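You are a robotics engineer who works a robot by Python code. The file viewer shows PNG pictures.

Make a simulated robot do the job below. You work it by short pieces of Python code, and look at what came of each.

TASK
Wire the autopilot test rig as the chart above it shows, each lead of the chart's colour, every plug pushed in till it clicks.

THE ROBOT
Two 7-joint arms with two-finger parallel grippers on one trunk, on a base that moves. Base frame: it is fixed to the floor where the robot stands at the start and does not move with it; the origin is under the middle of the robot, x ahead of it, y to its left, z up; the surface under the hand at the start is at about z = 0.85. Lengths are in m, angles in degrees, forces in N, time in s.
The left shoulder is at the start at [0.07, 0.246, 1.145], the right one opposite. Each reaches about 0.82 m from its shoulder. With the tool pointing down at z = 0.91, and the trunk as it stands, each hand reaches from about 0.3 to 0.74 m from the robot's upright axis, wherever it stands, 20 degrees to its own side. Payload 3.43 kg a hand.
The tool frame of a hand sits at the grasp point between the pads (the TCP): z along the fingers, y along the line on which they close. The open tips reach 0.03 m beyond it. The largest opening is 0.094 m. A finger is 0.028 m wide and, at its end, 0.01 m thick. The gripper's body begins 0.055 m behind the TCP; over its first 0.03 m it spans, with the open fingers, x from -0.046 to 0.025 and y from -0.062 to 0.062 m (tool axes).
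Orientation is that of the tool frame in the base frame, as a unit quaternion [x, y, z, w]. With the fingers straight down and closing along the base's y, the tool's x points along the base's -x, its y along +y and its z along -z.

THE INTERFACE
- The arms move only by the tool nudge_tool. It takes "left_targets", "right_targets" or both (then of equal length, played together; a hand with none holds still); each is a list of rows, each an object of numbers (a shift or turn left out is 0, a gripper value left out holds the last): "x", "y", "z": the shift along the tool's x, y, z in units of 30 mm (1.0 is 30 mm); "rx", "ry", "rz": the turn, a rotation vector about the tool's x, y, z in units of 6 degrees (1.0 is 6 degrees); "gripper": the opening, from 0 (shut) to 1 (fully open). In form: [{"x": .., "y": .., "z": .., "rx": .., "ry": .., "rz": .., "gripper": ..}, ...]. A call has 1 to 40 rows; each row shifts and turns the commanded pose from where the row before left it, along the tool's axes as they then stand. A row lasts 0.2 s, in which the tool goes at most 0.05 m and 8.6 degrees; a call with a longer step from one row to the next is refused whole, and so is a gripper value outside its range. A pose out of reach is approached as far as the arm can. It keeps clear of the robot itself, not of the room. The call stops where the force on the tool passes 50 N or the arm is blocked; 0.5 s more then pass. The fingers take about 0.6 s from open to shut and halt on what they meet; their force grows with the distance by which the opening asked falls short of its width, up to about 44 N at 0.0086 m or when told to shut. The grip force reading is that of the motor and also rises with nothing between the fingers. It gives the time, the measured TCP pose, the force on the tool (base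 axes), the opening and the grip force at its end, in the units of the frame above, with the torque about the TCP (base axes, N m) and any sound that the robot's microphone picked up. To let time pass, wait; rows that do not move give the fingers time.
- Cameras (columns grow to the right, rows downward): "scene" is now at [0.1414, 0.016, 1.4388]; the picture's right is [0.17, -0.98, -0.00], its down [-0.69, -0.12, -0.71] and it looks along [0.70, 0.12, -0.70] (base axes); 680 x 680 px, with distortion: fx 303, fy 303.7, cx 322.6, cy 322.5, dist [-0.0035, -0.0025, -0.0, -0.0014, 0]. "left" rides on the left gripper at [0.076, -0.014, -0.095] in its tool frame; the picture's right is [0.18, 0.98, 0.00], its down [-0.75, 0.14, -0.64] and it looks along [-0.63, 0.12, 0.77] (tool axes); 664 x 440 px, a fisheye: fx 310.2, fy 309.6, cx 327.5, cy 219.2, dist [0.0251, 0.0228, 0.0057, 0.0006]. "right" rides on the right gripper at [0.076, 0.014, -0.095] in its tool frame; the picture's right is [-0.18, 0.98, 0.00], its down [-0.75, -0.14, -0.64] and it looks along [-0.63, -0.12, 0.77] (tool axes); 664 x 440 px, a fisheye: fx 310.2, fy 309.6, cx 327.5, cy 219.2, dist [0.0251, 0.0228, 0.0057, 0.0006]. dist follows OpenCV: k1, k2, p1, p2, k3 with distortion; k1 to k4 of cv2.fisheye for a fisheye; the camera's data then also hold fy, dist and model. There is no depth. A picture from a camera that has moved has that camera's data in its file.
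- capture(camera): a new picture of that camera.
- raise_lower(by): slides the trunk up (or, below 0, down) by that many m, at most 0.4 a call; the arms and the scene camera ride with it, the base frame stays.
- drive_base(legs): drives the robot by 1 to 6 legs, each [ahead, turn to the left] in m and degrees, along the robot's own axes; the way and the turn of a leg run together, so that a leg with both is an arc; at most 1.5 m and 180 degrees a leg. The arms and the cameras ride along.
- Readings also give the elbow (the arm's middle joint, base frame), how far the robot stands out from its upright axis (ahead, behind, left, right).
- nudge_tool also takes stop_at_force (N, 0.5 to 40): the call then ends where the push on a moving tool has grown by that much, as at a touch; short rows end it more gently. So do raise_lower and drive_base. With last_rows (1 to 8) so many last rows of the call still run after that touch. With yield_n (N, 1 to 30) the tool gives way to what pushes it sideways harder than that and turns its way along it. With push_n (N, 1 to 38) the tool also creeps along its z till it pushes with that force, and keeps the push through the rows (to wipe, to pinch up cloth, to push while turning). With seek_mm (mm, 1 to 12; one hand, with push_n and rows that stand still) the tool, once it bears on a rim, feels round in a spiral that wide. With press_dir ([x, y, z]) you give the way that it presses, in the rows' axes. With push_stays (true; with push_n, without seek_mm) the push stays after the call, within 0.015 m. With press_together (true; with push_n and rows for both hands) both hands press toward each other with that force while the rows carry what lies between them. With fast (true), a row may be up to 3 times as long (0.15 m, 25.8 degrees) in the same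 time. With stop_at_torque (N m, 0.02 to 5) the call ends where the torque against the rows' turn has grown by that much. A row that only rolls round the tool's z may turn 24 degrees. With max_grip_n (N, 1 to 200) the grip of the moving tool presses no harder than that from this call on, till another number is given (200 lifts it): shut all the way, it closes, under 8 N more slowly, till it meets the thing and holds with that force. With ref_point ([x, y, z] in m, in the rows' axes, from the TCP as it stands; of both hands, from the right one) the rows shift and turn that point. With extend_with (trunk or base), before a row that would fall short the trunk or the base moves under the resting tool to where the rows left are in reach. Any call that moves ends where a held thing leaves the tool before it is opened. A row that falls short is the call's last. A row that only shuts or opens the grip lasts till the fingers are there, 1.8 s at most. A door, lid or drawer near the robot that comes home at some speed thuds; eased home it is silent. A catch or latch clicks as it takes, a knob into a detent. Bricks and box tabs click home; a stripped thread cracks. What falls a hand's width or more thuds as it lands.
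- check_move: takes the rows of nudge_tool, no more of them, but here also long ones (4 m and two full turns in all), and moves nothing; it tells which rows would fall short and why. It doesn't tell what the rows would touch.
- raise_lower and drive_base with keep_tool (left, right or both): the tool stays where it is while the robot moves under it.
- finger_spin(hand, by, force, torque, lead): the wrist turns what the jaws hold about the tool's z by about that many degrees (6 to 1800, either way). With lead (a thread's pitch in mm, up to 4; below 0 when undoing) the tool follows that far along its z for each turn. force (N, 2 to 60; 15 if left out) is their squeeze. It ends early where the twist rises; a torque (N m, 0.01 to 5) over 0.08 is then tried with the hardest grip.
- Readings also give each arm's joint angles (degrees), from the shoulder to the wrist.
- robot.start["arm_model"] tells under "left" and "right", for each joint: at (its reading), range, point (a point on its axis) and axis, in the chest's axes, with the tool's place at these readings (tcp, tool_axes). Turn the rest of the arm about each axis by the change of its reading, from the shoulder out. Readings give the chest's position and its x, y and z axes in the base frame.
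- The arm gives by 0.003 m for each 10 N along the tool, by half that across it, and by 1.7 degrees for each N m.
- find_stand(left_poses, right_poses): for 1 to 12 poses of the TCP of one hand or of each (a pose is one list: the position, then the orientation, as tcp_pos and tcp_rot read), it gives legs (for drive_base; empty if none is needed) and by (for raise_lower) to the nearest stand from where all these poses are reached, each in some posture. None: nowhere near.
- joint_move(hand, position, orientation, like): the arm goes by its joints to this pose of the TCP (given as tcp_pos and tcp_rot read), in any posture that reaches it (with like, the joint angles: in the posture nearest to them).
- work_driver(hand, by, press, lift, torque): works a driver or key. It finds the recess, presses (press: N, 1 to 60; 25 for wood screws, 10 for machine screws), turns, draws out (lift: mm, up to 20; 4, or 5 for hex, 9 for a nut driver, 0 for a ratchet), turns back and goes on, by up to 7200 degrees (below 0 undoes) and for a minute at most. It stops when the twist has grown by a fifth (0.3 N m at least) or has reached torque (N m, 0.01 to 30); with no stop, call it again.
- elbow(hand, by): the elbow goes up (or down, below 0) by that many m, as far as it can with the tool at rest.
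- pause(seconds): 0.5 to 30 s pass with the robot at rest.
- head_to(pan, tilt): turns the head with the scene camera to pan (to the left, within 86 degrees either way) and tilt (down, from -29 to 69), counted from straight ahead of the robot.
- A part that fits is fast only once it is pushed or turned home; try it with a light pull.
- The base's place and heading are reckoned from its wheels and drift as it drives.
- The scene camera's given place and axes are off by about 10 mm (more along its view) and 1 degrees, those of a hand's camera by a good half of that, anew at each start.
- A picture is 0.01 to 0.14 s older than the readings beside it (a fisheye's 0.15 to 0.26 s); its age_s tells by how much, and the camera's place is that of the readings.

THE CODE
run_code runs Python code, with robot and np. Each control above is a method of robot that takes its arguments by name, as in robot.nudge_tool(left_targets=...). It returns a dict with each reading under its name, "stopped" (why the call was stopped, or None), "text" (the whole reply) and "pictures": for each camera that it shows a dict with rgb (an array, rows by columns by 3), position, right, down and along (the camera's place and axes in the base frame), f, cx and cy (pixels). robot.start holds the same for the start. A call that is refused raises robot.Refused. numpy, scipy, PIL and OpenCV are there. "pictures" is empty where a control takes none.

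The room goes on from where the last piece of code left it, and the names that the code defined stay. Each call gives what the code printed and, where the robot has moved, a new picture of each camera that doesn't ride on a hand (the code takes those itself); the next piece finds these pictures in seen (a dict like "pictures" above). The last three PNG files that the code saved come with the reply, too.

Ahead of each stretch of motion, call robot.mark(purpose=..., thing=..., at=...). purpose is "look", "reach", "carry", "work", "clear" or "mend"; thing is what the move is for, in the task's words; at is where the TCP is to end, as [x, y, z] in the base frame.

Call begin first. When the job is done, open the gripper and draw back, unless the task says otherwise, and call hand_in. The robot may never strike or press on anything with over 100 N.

Request:
begin()

```text
The code runs in /workdir/runs/start0.
time: 0.0
left_tcp_pos: [0.5661, 0.158, 1.2295]
left_tcp_rot: [0.0, 1.0, 0.0, 0.0]
left_wrist_force: [-0.7, -0.6, -0.7]
left_moment: [0.0, 0.0, 0.0]
left_gripper_width: 0.0944
left_grasp_force: 0.0
left_joint angles: [147.1, 5.9, 27.6, 58.8, 18.4, -114.0, 57.6]
left_elbow: [0.2513, 0.2589, 1.3738]
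right_tcp_pos: [0.5237, -0.2665, 1.2684]
right_tcp_rot: [0.0, 1.0, 0.0, 0.0]
right_wrist_force: [-0.6, 0.2, 0.7]
right_moment: [-0.01, -0.04, 0.0]
right_gripper_width: 0.0939
right_grasp_force: 0.0
right_joint angles: [146.4, 32.7, 51.8, 68.1, 82.4, 134.2, 155.6]
right_elbow: [0.2272, -0.3826, 1.3455]
trunk travel left (down, up): [-0.725, 0.115]
robot x, y, heading: [0.0038, -0.0016, -0.1]
stands out: [0.625, 0.272, 0.333, 0.461]
chest position: [-0.0002, -0.0005, 1.1451]
chest axes: [[1.0, 0.0, -0.0002], [0.0, 1.0, 0.0001], [0.0002, -0.0001, 1.0]]
head pan, tilt: [10.0, 44.4]
at 0 s; pictures: scene
```

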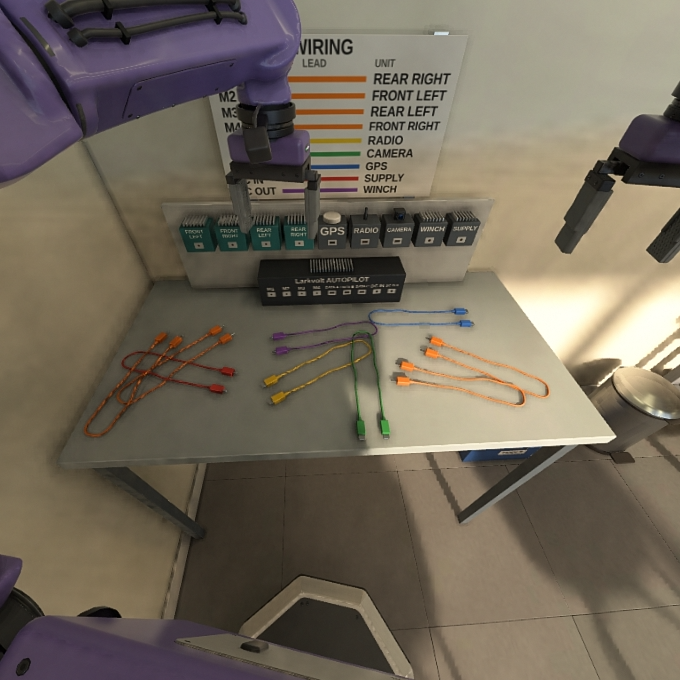

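```python
from PIL import Image
import cv2
print(robot.start.keys())
def save(p,name,scale=1,crop=None):
    im=Image.fromarray(p['rgb'] if isinstance(p,dict) else p)
    if crop: im=im.crop(crop)
    if scale!=1: im=im.resize((int(im.width*scale),int(im.height*scale)),Image.LANCZOS)
    im.save(name)
S0=robot.capture(camera='scene')
print(S0.keys())
s0=S0['pictures']['scene']
print({k:v for k,v in s0.items() if k!='rgb'})
L0=robot.capture(camera='left')['pictures']['left']
R0=robot.capture(camera='right')['pictures']['right']
print({k:v for k,v in L0.items() if k!='rgb'})
save(s0,'s.png',3,(150,20,520,340))
save(L0,'l.png',2)
save(R0,'r.png',2)
print(robot.start['arm_model'])
```

```text
dict_keys(['stopped', 'text', 'time', 'left_tcp_pos', 'left_tcp_rot', 'left_wrist_force', 'left_moment', 'left_gripper_width', 'left_grasp_force', 'left_joint angles', 'left_elbow', 'right_tcp_pos', 'right_tcp_rot', 'right_wrist_force', 'right_moment', 'right_gripper_width', 'right_grasp_force', 'right_joint angles', 'right_elbow', 'trunk travel left (down, up)', 'robot x, y, heading', 'stands out', 'chest position', 'chest axes', 'head pan, tilt', 'pictures', 'arm_model'])
dict_keys(['stopped', 'text', 'taken', 'pictures'])
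{'position': array([0.1414, 0.016 , 1.4388]), 'right': array([ 1.737e-01, -9.848e-01, -1.000e-04]), 'down': array([-0.6892, -0.1215, -0.7144]), 'along': array([ 0.7035,  0.1241, -0.6998]), 'f': 303.0, 'cx': 322.6, 'cy': 322.5, 'fy': 303.7, 'dist': array([-0.0035, -0.0025, -0.    , -0.0014,  0.    ]), 'model': 'radial', 'age_s': 0.027}
{'position': array([0.4882, 0.1443, 1.3245]), 'right': array([-1.835e-01,  9.830e-01,  3.000e-04]), 'down': array([0.7538, 0.1405, 0.6419]), 'along': array([ 0.6309,  0.118 , -0.7668]), 'f': 310.2, 'cx': 327.5, 'cy': 219.2, 'fy': 309.6, 'dist': array([0.0251, 0.0228, 0.0057, 0.0006]), 'model': 'fisheye', 'age_s': 0.225}
{'left': {'at': [147.07, 5.91, 27.62, 58.81, 18.38, -113.98, 57.58], 'range': [[-66.0, 170.0], [-23.0, 147.0], [-147.0, 147.0], [2.0, 144.0], [-164.0, 164.0], [-164.0, 164.0], [-172.0, 172.0]], 'point': [[0.0698, 0.1771, 0.0001], [0.0698, 0.2463, 0.0001], [0.1168, 0.2553, 0.0726], [0.2492, 0.2625, 0.2287], [0.3515, 0.2357, 0.2626], [0.5649, 0.158, 0.275], [0.5649, 0.158, 0.22]], 'axis': [[0.0, -1.0, 0.0001], [-0.8394, 0.0, 0.5435], [-0.5406, -0.103, -0.835], [0.3397, 0.8813, -0.3286], [-0.9384, 0.3412, -0.0549], [-0.7311, -0.4643, 0.5], [-0.0003, 0.0, 1.0]], 'slides': [False, False, False, False, False, False, False], 'tcp': [0.565, 0.158, 0.085], 'tool_axes': [[-1.0, -0.0001, -0.0003], [-0.0001, 1.0, -0.0001], [0.0003, 0.0, -1.0]]}, 'right': {'at': [146.4, 32.69, 51.83, 68.09, 82.4, 134.16, 155.61], 'range': [[-66.0, 170.0], [-23.0, 147.0], [-147.0, 147.0], [2.0, 144.0], [-164.0, 164.0], [-164.0, 164.0], [-172.0, 172.0]], 'point': [[0.0698, -0.177, 0.0001], [0.0698, -0.2462, 0.0001], [0.1103, -0.2931, 0.061], [0.2269, -0.383, 0.2034], [0.3244, -0.361, 0.2518], [0.5222, -0.2672, 0.3137], [0.5222, -0.2672, 0.2587]], 'axis': [[0.0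, -1.0, 0.0001], [0.833, 0.0, -0.5533], [0.4657, -0.5401, 0.7011], [-0.4702, 0.5201, 0.713], [0.8693, 0.4123, 0.2725], [0.358, 0.7886, -0.4999], [0.0002, 0.0002, -1.0]], 'slides': [False, False, False, False, False, False, False], 'tcp': [0.5222, -0.2672, 0.1237], 'tool_axes': [[-1.0, 0.0003, -0.0002], [0.0003, 1.0, 0.0002], [0.0002, 0.0002, -1.0]]}}
at 0 s; pictures: s.png, l.png, r.png
```

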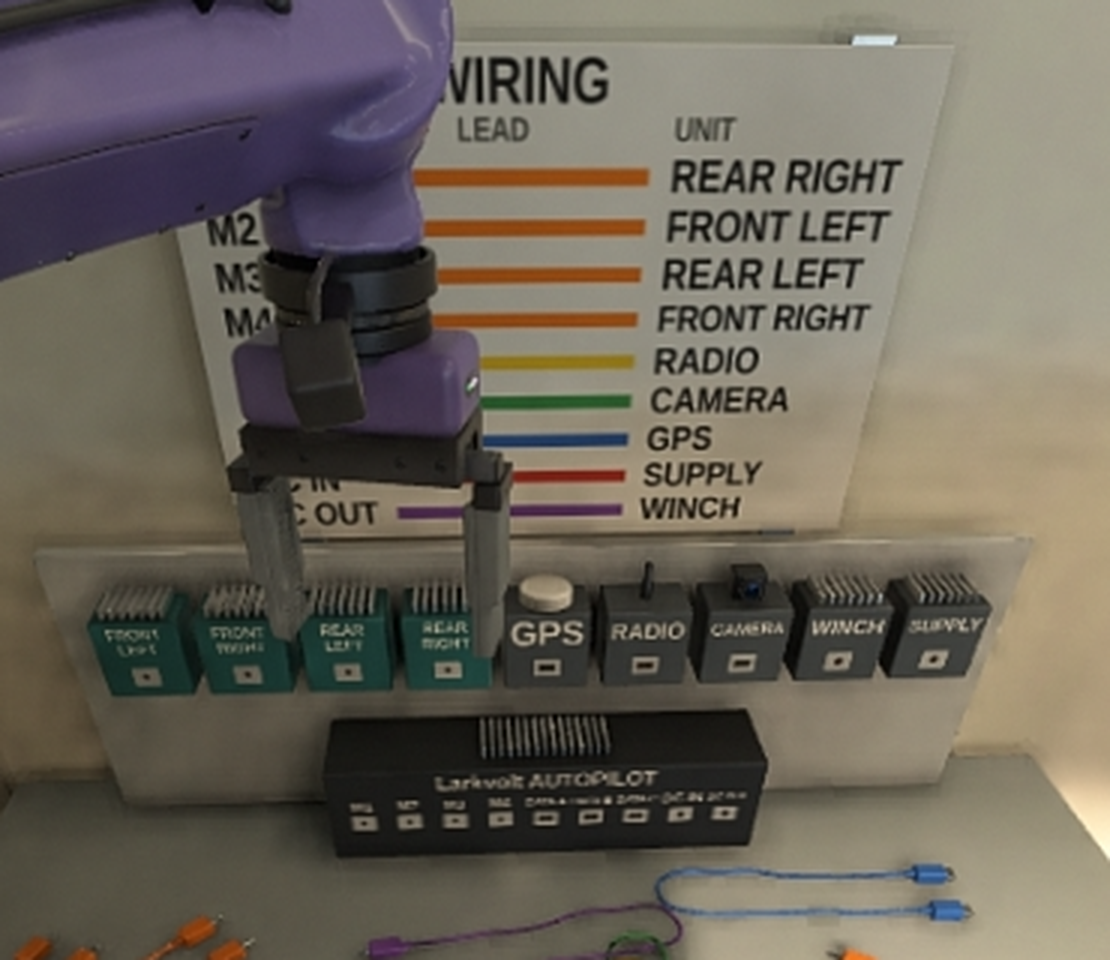

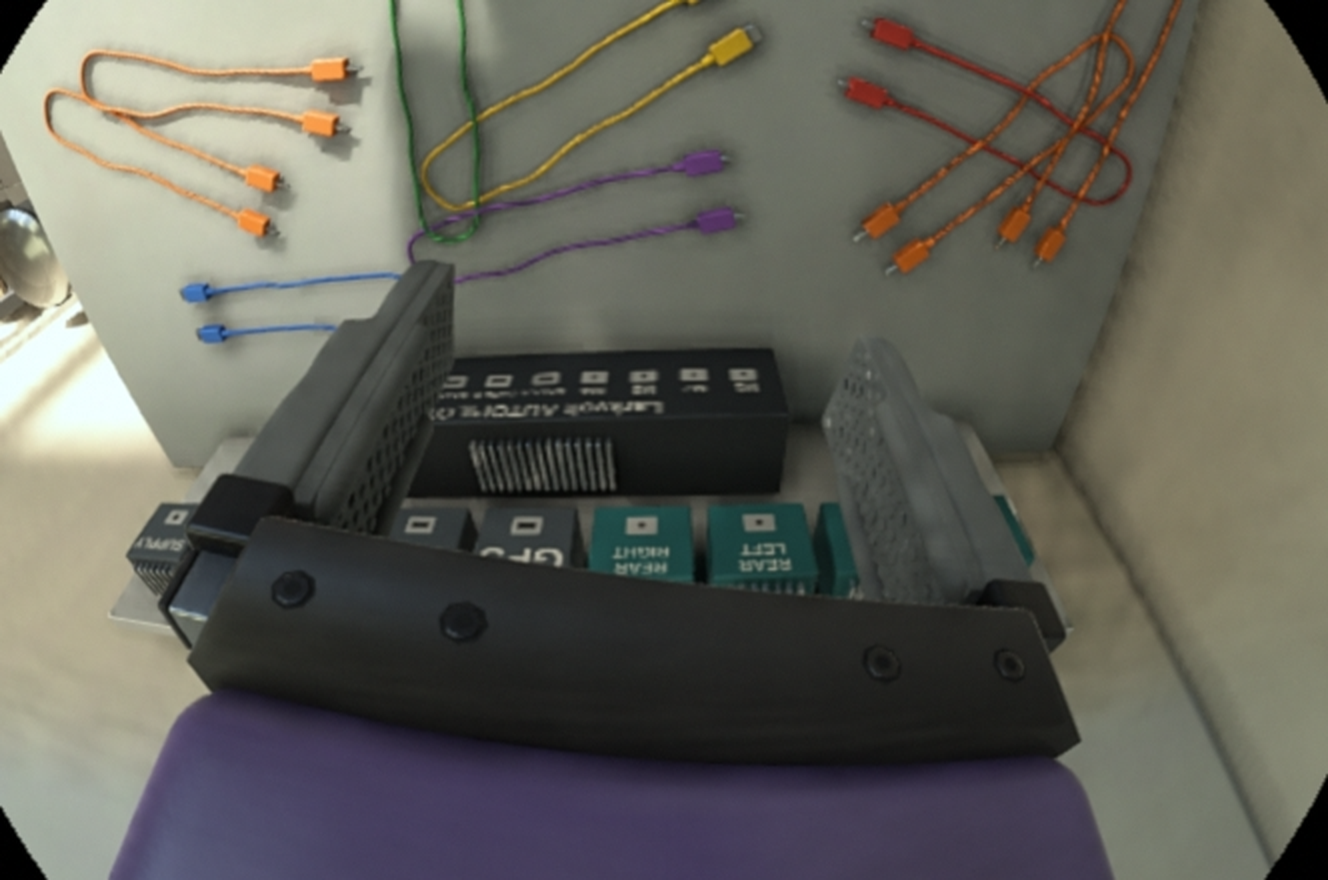

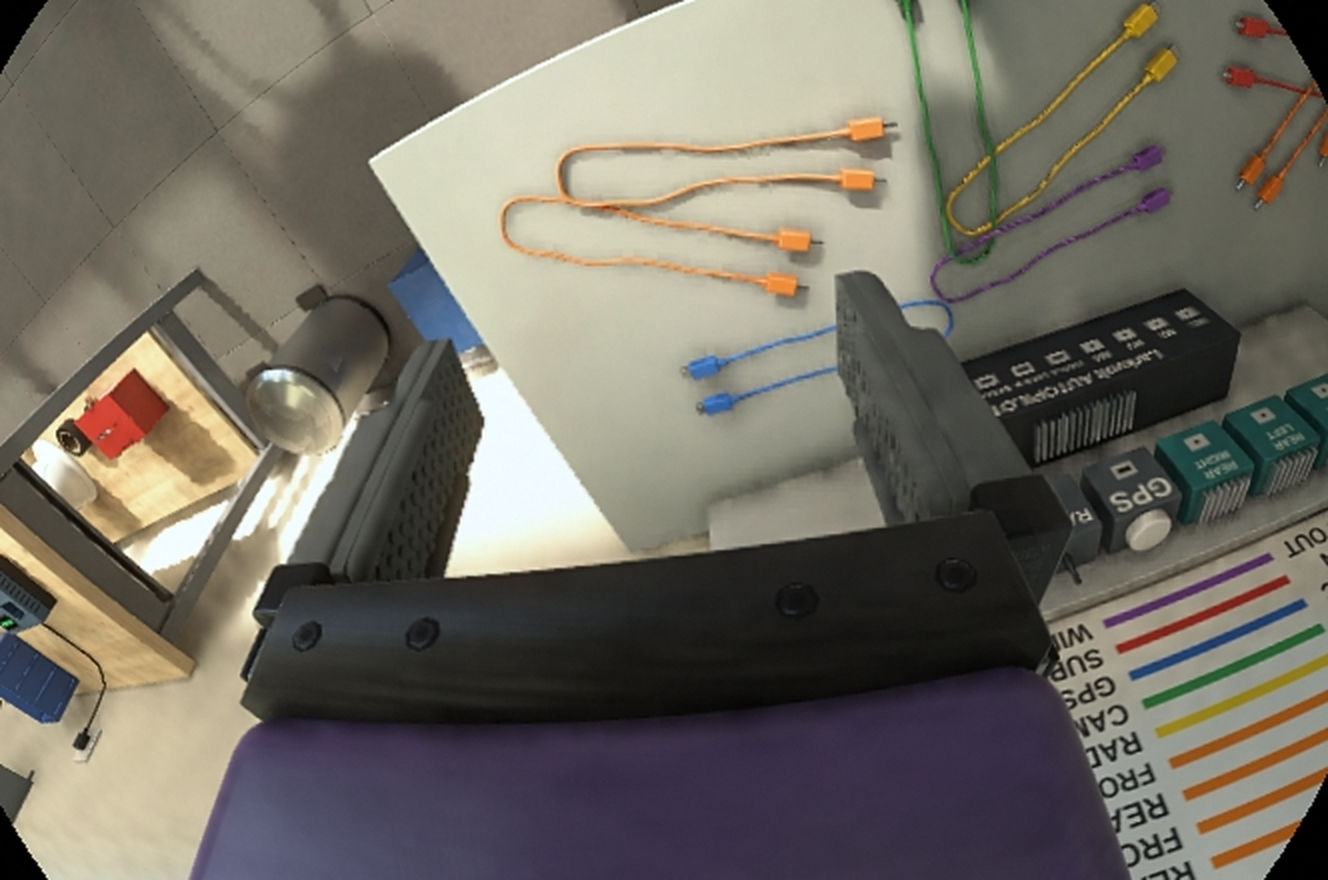

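```python
from scipy.spatial.transform import Rotation as Rot
from scipy.optimize import least_squares
def camR(p): 
    M=np.array([p['right'],p['down'],p['along']],float)
    u,s,vt=np.linalg.svd(M); return u@vt
def Kmat(p): return np.array([[p['f'],0,p['cx']],[0,p['fy'],p['cy']],[0,0,1.]])
def proj(p,X):
    X=np.atleast_2d(np.array(X,float)); c=(X-p['position'])@camR(p).T
    d=np.array(p['dist'],float)
    if p['model']=='fisheye':
        r=np.hypot(c[:,0],c[:,1]); th=np.arctan2(r,c[:,2])
        td=th*(1+d[0]*th**2+d[1]*th**4+d[2]*th**6+d[3]*th**8)
        s=td/np.maximum(r,1e-12)
        return np.stack([p['f']*c[:,0]*s+p['cx'],p['fy']*c[:,1]*s+p['cy']],1)
    else:
        uv,_=cv2.projectPoints(c.reshape(-1,1,3),np.zeros(3),np.zeros(3),Kmat(p),d)
        return uv.reshape(-1,2)
def ray(p,uv):
    uv=np.atleast_2d(np.array(uv,float)); d=np.array(p['dist'],float)
    if p['model']=='fisheye':
        x=(uv[:,0]-p['cx'])/p['f']; y=(uv[:,1]-p['cy'])/p['fy']; td=np.hypot(x,y); th=td.copy()
        for _ in range(20):
            f=th*(1+d[0]*th**2+d[1]*th**4+d[2]*th**6+d[3]*th**8)-td
            df=1+3*d[0]*th**2+5*d[1]*th**4+7*d[2]*th**6+9*d[3]*th**8
            th-=f/df
        s=np.sin(th)/np.maximum(td,1e-12)
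        c=np.stack([x*s,y*s,np.cos(th)],1)
    else:
        n=cv2.undistortPoints(uv.reshape(-1,1,2),Kmat(p),d).reshape(-1,2)
        c=np.c_[n,np.ones(len(n))]; c/=np.linalg.norm(c,axis=1)[:,None]
    return c@camR(p)
def onplane(p,uv,z=0.85,n=(0,0,1)):
    r=ray(p,uv); n=np.array(n,float); t=(z-p['position']@n)/(r@n); return p['position']+r*t[:,None]
def tri(obs):
    A=np.zeros((3,3)); b=np.zeros(3)
    for p,uv in obs:
        r=ray(p,uv)[0]; M=np.eye(3)-np.outer(r,r); A+=M; b+=M@p['position']
    X=np.linalg.solve(A,b)
    return X,[np.round(proj(p,X)[0]-uv,1) for p,uv in obs]
np.set_printoptions(precision=4,suppress=True,linewidth=150)
def grid(p,name,crop,scale,step=10):
    from PIL import ImageDraw
    im=Image.fromarray(p['rgb'] if isinstance(p,dict) else p).crop(crop); im=im.resize((int(im.width*scale),int(im.height*scale)),Image.BICUBIC)
    d=ImageDraw.Draw(im)
    for x in range((crop[0]//step+1)*step,crop[2],step):
        X=(x-crop[0]+.5)*scale; d.line([(X,0),(X,8)],fill=(255,255,0)); d.text((X+2,8),str(x),fill=(255,255,0))
    for y in range((crop[1]//step+1)*step,crop[3],step):
        Y=(y-crop[1]+.5)*scale; d.line([(0,Y),(8,Y)],fill=(255,255,0)); d.text((10,Y-5),str(y),fill=(255,255,0))
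    im.save(name)
grid(s0,'a.png',(170,195,490,315),5,10)
grid(s0,'b.png',(70,295,330,450),6,10)
grid(s0,'c.png',(320,295,570,450),6,10)
```

```text
at 0 s; pictures: a.png, b.png, c.png
```

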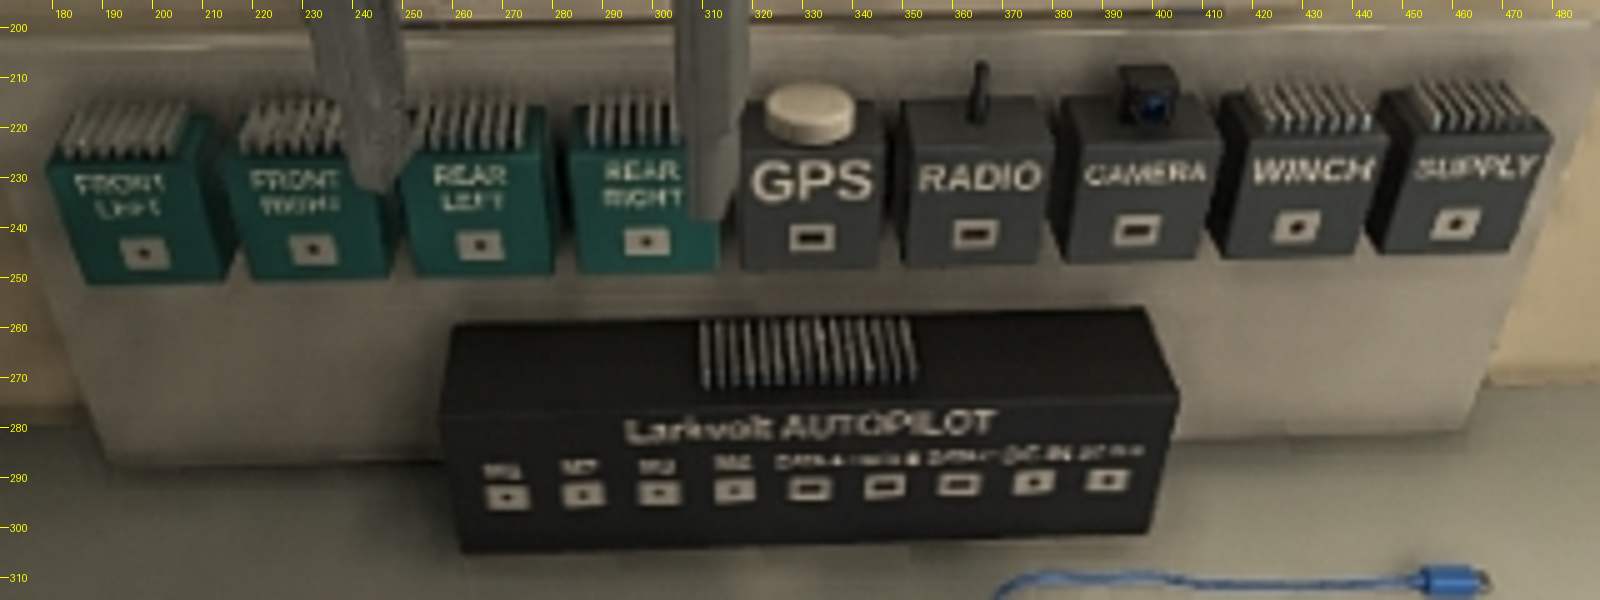

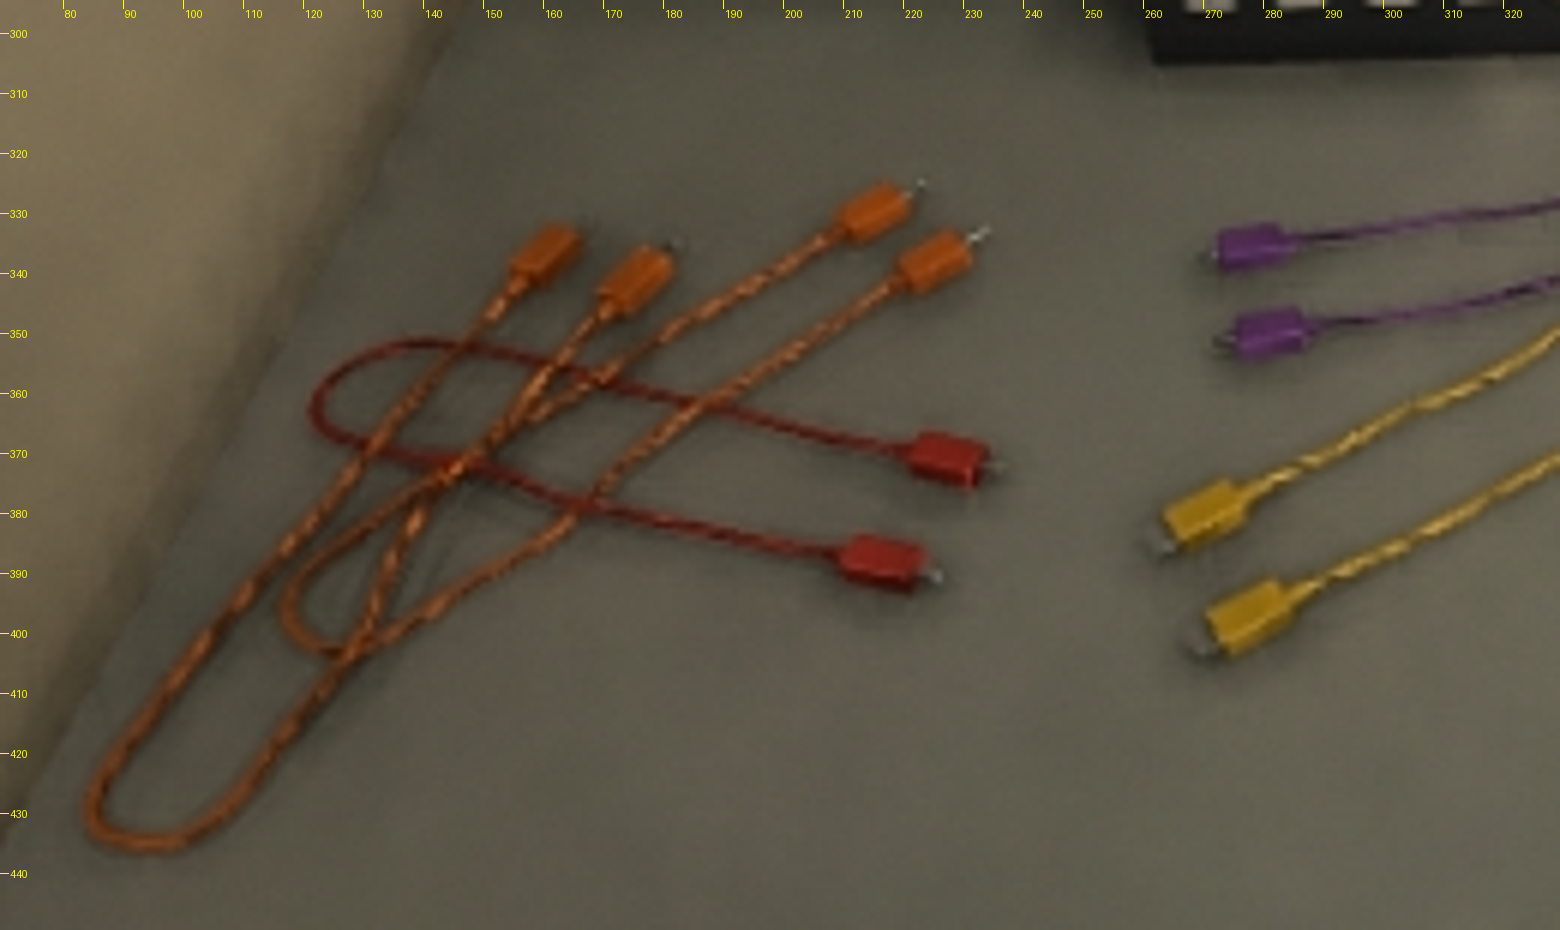

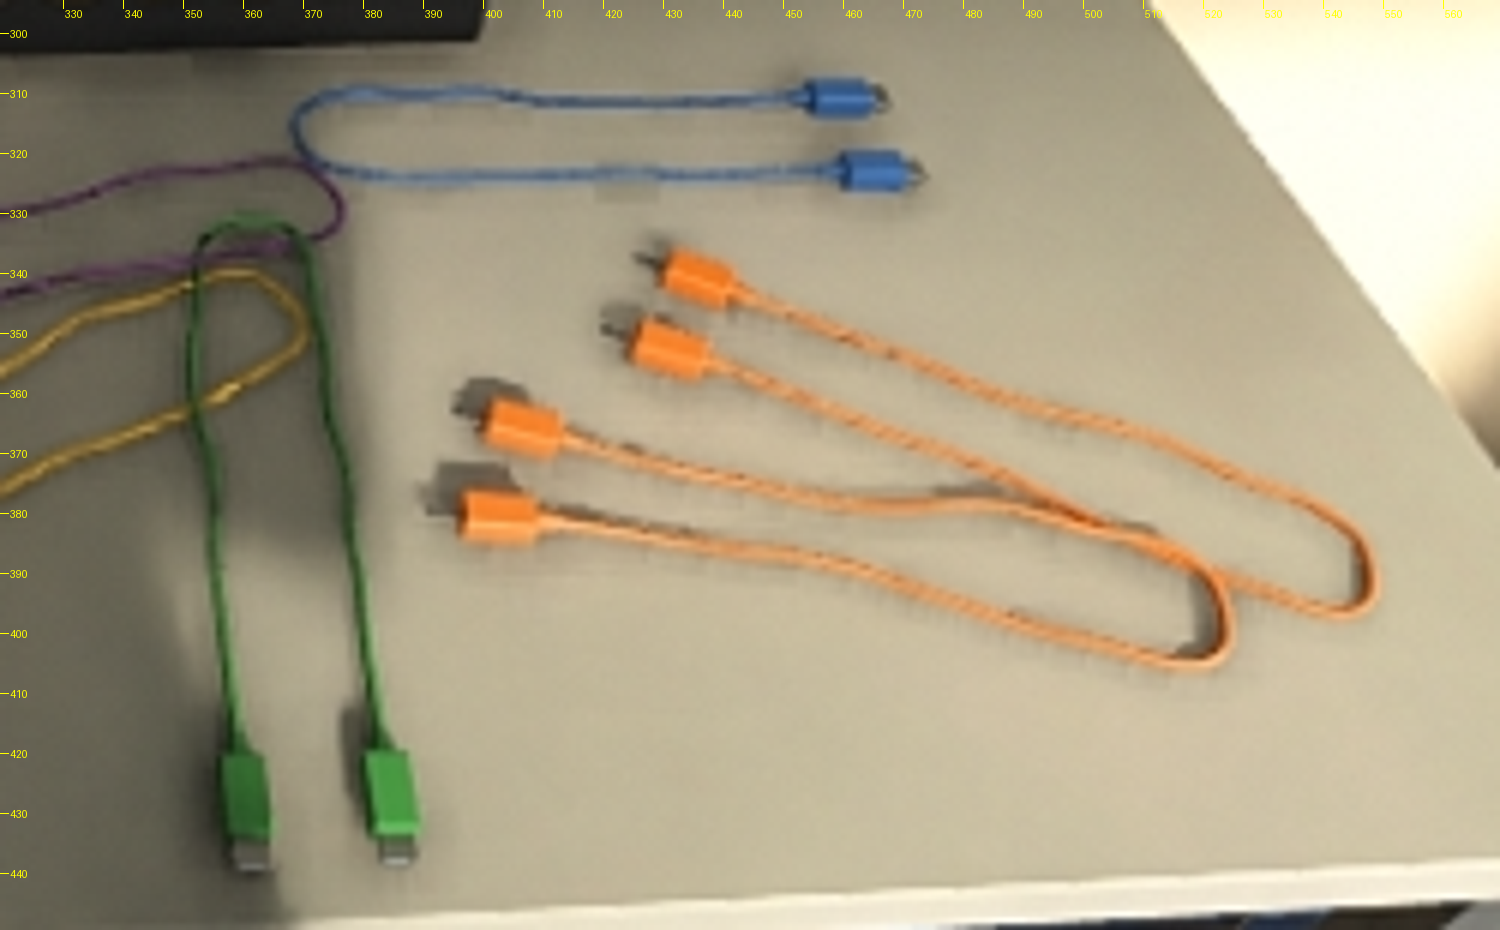

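```python
grid(L0,'a.png',(180,150,540,320),4.5,10)
grid(R0,'b.png',(440,120,664,320),6,10)
grid(L0,'c.png',(300,0,620,160),5,10)
```

```text
at 0 s; pictures: a.png, b.png, c.png
```

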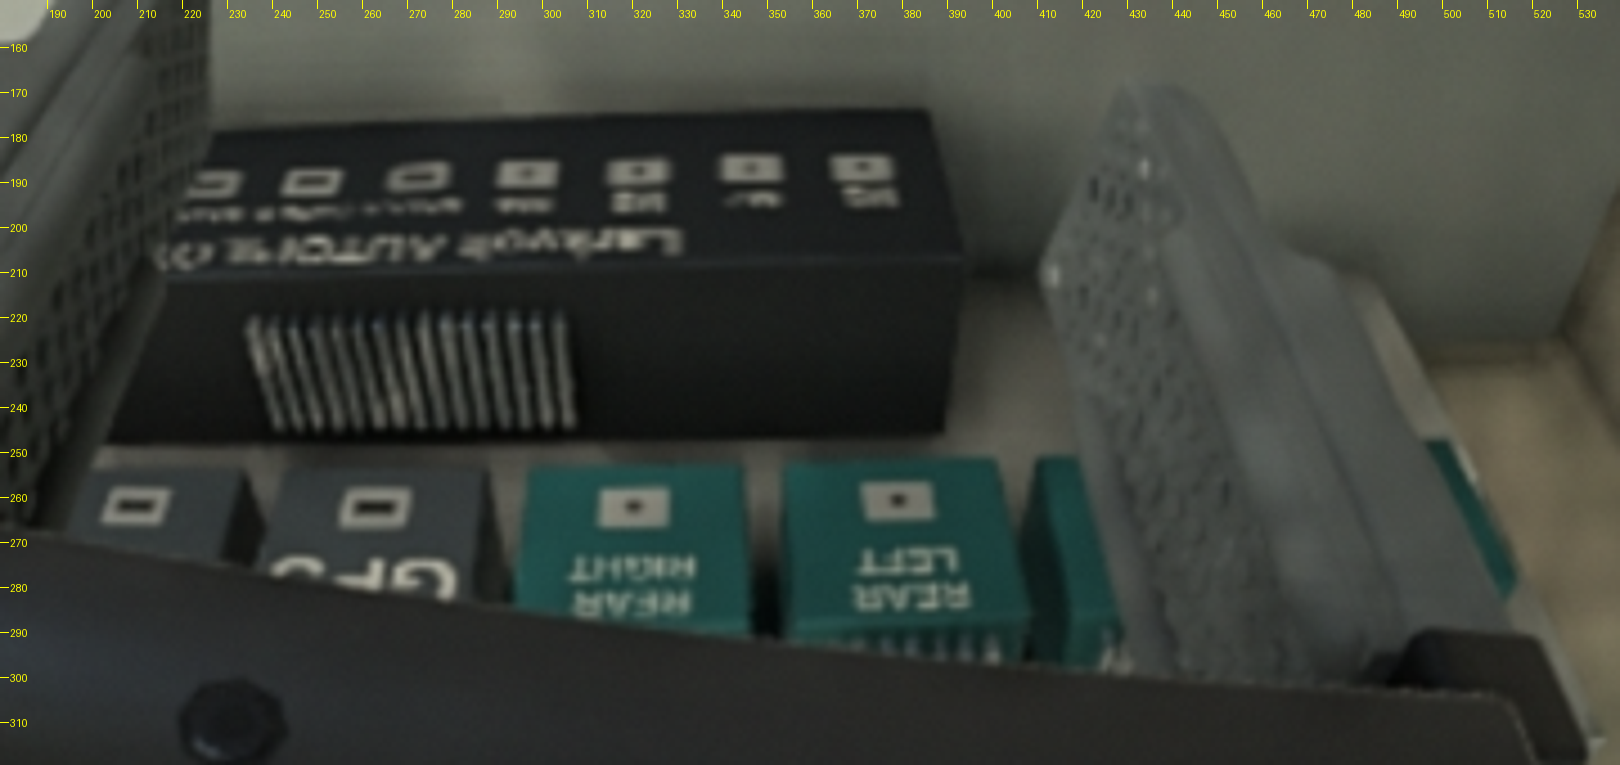

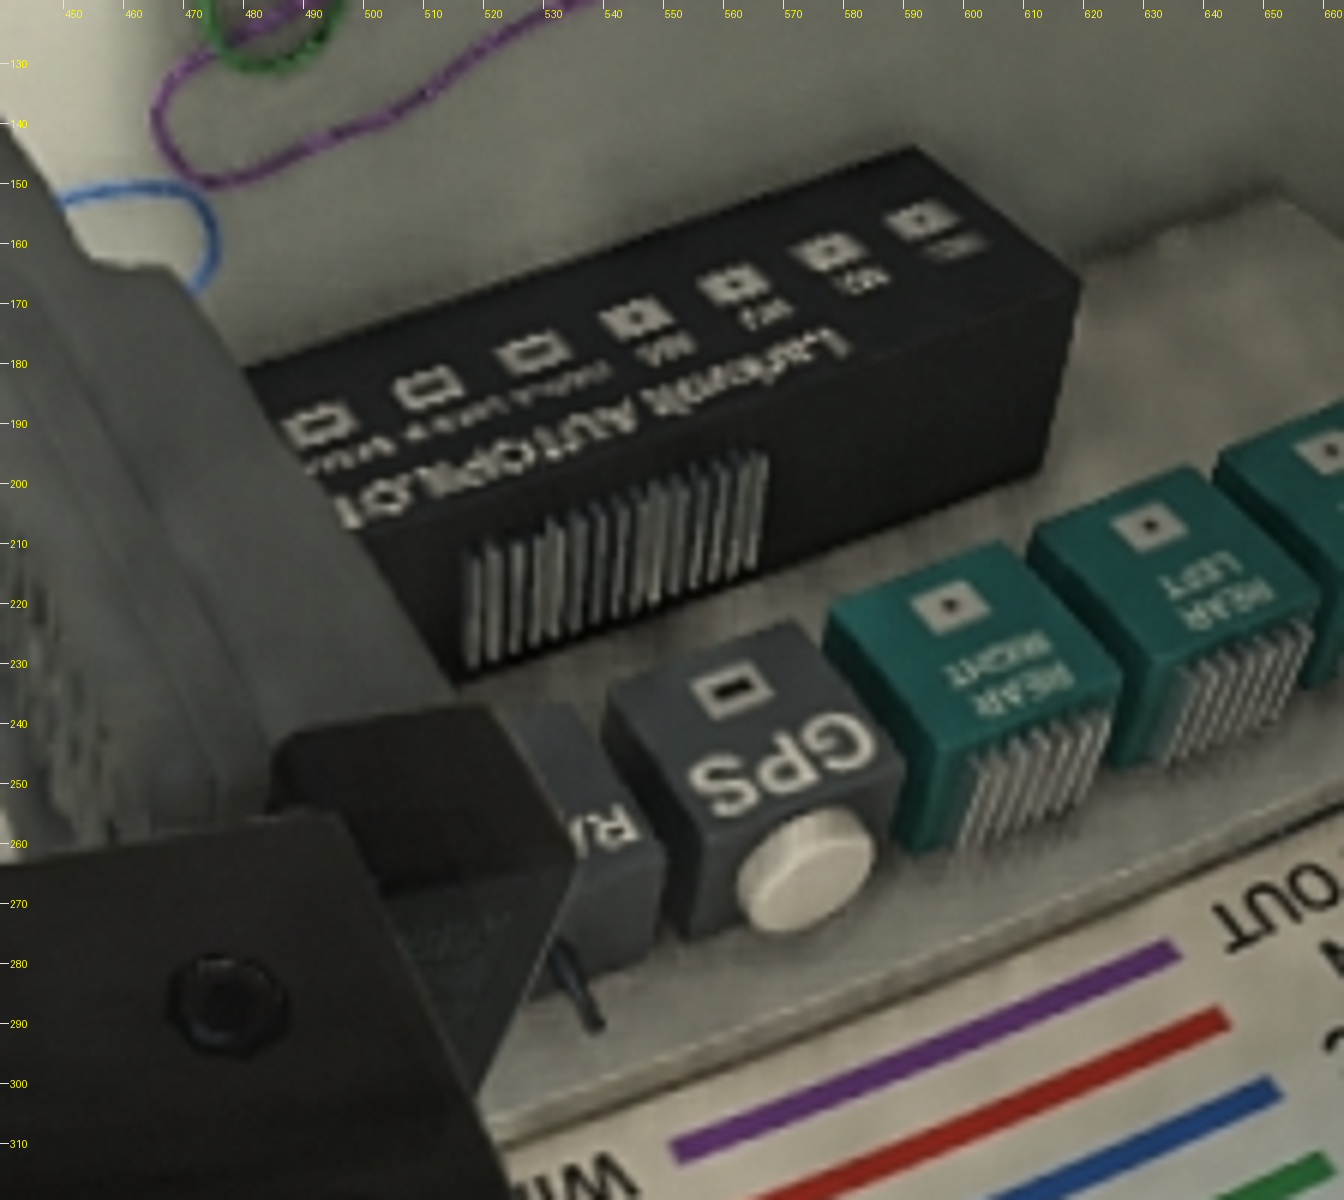

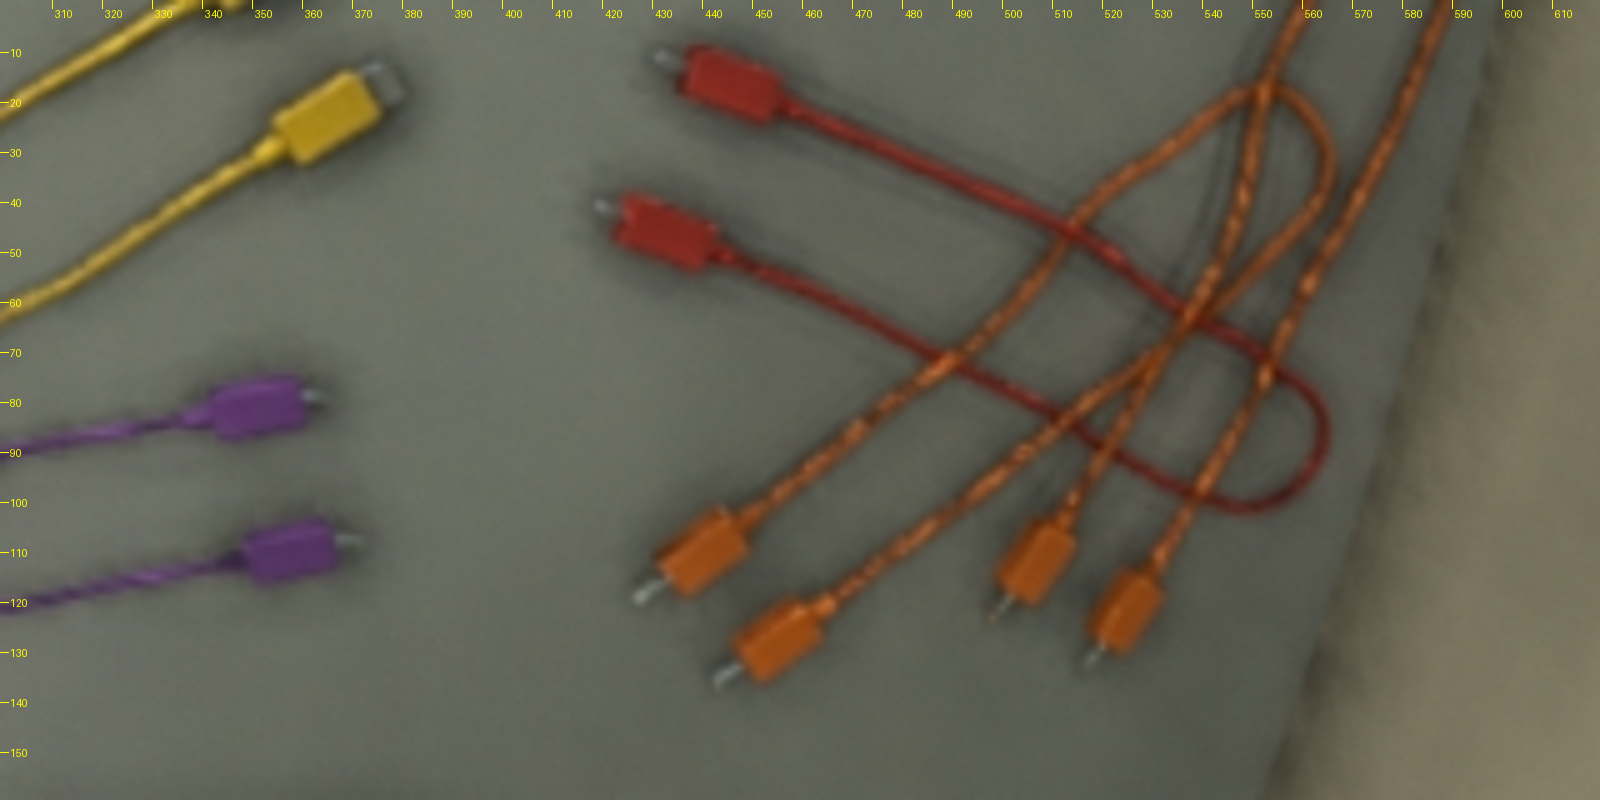

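```python
names=['M1','M2','M3','M4','DA','DB','DC','DCIN','DCOUT','FL','FR','RL','RR','GPS','RADIO','CAM','WINCH','SUPPLY']
oS=dict(zip(names,[(271,294),(286.3,293.5),(301.3,293),(316.5,292.6),(331.5,292.3),(346.4,291.8),(361.3,291.4),(376.2,291),(391,290.4),(198.3,245.2),(232.2,244.3),(265.5,243.6),(298.7,242.8),(331.8,242),(364.4,241.3),(396.7,240.6),(428.8,240),(460.6,239.2)]))
oL={'M1':(370.8,186.6),'M2':(346.3,186.8),'M3':(321.3,187.5),'M4':(296.6,188.2),'DA':(272.4,189),'DB':(248.7,189.7),'RL':(379,260.6),'RR':(320.2,262),'GPS':(262.8,262.2),'RADIO':(209.6,261.8)}
oR={'M1':(593,155.8),'M2':(577.3,161.2),'M3':(561.7,166.7),'M4':(545.3,172.2),'DA':(528.2,178),'DB':(511,183.8),'DC':(493,190),'RL':(631.2,207),'RR':(597.8,220.3),'GPS':(561.5,234.3),'FR':(661.3,194.5)}
for n in names:
    obs=[(p,o[n]) for p,o in((s0,oS),(L0,oL),(R0,oR)) if n in o]
    if len(obs)>1: print(n,*tri(obs))
print()
for n,obs in {'boxBL':[(s0,(262,305)),(L0,(386,173.5)),(R0,(591.7,143.7))],'boxTL':[(s0,(257.3,277.5)),(L0,(393.5,207)),(R0,(619.7,166.5))],'boxTLback':[(s0,(260.3,259.3)),(L0,(389.5,245.5)),(R0,(613,197.5))],
 'red1':[(s0,(227.5,371)),(L0,(432.3,46)),(R0,(620,38))],'red2':[(s0,(216.5,388.3)),(L0,(445.5,16.3)),(R0,(626.5,13.5))],
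 'or':[(s0,(406.3,381)),(L0,(164.5,34.5)),(R0,(433,64))],'blue':[(s0,(459.5,310.8)),(L0,(105.5,166.5)),(R0,(357.5,202))]}.items(): print(n,*tri(obs))
print(onplane(s0,[(59,463),(616,436),(497,271),(152,280)],0.85))
```

```text
M1 [0.7712 0.272  0.8867] [array([1.4, 3.6]), array([-0.6,  3.7]), array([2.9, 0.8])]
M2 [0.7809 0.2302 0.886 ] [array([1.2, 3.7]), array([-1. ,  4.1]), array([3. , 0.7])]
M3 [0.7894 0.1883 0.8871] [array([1.3, 3.7]), array([-0.9,  4. ]), array([3. , 0.7])]
M4 [0.7979 0.1463 0.8878] [array([1.1, 3.7]), array([-1.1,  4. ]), array([2.9, 0.8])]
DA [0.8069 0.1047 0.8877] [array([1. , 3.6]), array([-1.1,  3.9]), array([2.8, 0.8])]
DB [0.8143 0.0631 0.8896] [array([0.9, 3.6]), array([-1.2,  3.9]), array([2.8, 0.8])]
DC [0.8287 0.0219 0.8898] [array([0.9, 2.4]), array([2.2, 2.8])]
FR [0.7976 0.3709 1.0206] [array([1. , 3.4]), array([2.6, 3.5])]
RL [0.8086 0.2814 1.0227] [array([1.5, 4.3]), array([0.1, 4.1]), array([2.7, 1.6])]
RR [0.8256 0.1965 1.0239] [array([1.4, 4.3]), array([-0. ,  4.2]), array([2.8, 1.7])]
GPS [0.8422 0.1123 1.0252] [array([1. , 4.4]), array([-0.6,  4.4]), array([2.7, 1.6])]
RADIO [0.8274 0.0352 1.0501] [array([-1.7,  2. ]), array([-3.1,  3.2])]

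boxBL [0.7663 0.3036 0.8435] [array([1.2, 3.8]), array([-1.3,  4.2]), array([3.2, 0.4])]
boxTL [0.7676 0.3027 0.9417] [array([1.4, 4. ]), array([-0.6,  4.2]), array([3. , 0.9])]
boxTLback [0.8529 0.3234 0.9412] [array([1.1, 4.2]), array([-0.9,  3.9]), array([2.8, 1.4])]
red1 [0.5255 0.3094 0.8481] [array([1.5, 2.8]), array([-1.4,  4.2]), array([ 3.5, -0.9])]
red2 [0.4766 0.3153 0.8484] [array([1.6, 2.5]), array([-1.6,  4.6]), array([ 3.6, -1.6])]
or [ 0.5679 -0.0993  0.8535] [array([-2.1,  1.8]), array([-4. ,  3.5]), array([ 0.6, -1.1])]
blue [ 0.8312 -0.2583  0.8535] [array([-0. ,  3.3]), array([-2.2,  3.8]), array([2.1, 0. ])]
[[ 0.274   0.5447  0.85  ]
 [ 0.514  -0.5222  0.85  ]
 [ 1.0792 -0.4161  0.85  ]
 [ 0.8308  0.6983  0.85  ]]
at 0 s; pictures: none, as the robot has not moved
```

```python
grid(L0,'a.png',(10,10,250,190),6,10)
grid(R0,'b.png',(240,0,664,220),3.7,10)
AM=robot.start['arm_model']
def fk(hand,q,full=False):
    m=AM[hand]; R=np.eye(3); t=np.zeros(3); pts=[]; axs=[]
    for i in range(7):
        a=np.array(m['axis'][i]); a=a/np.linalg.norm(a); p=np.array(m['point'][i])
        pts.append(R@p+t); axs.append(R@a)
        th=np.radians(q[i]-m['at'][i]); K=np.array([[0,-a[2],a[1]],[a[2],0,-a[0]],[-a[1],a[0],0]])
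        Ri=np.eye(3)+np.sin(th)*K+(1-np.cos(th))*K@K
        t=R@(p-Ri@p)+t; R=R@Ri
    P=R@np.array(m['tcp'])+t; RR=R@np.array(m['tool_axes']).T
    return (P,RR,np.array(pts),np.array(axs)) if full else (P,RR)
for h in('left','right'):
    P,RR,pts,axs=fk(h,AM[h]['at'],True); print(np.linalg.norm(pts[3]-pts[1]),np.linalg.norm(pts[5]-pts[3]))
r=robot.check_move(left_targets=[{'x':1.0,'z':3.0}]); print(r)
print(onplane(s0,[(270,640),(340,660)],1.2),onplane(s0,[(300,577),(365,590)],0.25))
print(onplane(s0,[(160,632),(200,470)],0.0))
import inspect
print([a for a in dir(robot) if not a.startswith('_')])
```

```text
0.2910408218789935 0.3357535256702452
0.29107651914917493 0.33582409085710335
{'stopped': None, 'text': 'every row is in reach', 'every row is in reach': '', 'pictures': {}}
[[0.1329 0.0434 1.2   ]
 [0.1321 0.0047 1.2   ]] [[ 0.2429  0.1025  0.25  ]
 [ 0.2468 -0.0938  0.25  ]]
[[0.0431 0.5481 0.    ]
 [0.5514 0.6527 0.    ]]
['Refused', 'start']
at 0 s; pictures: scene, a.png, b.png
```

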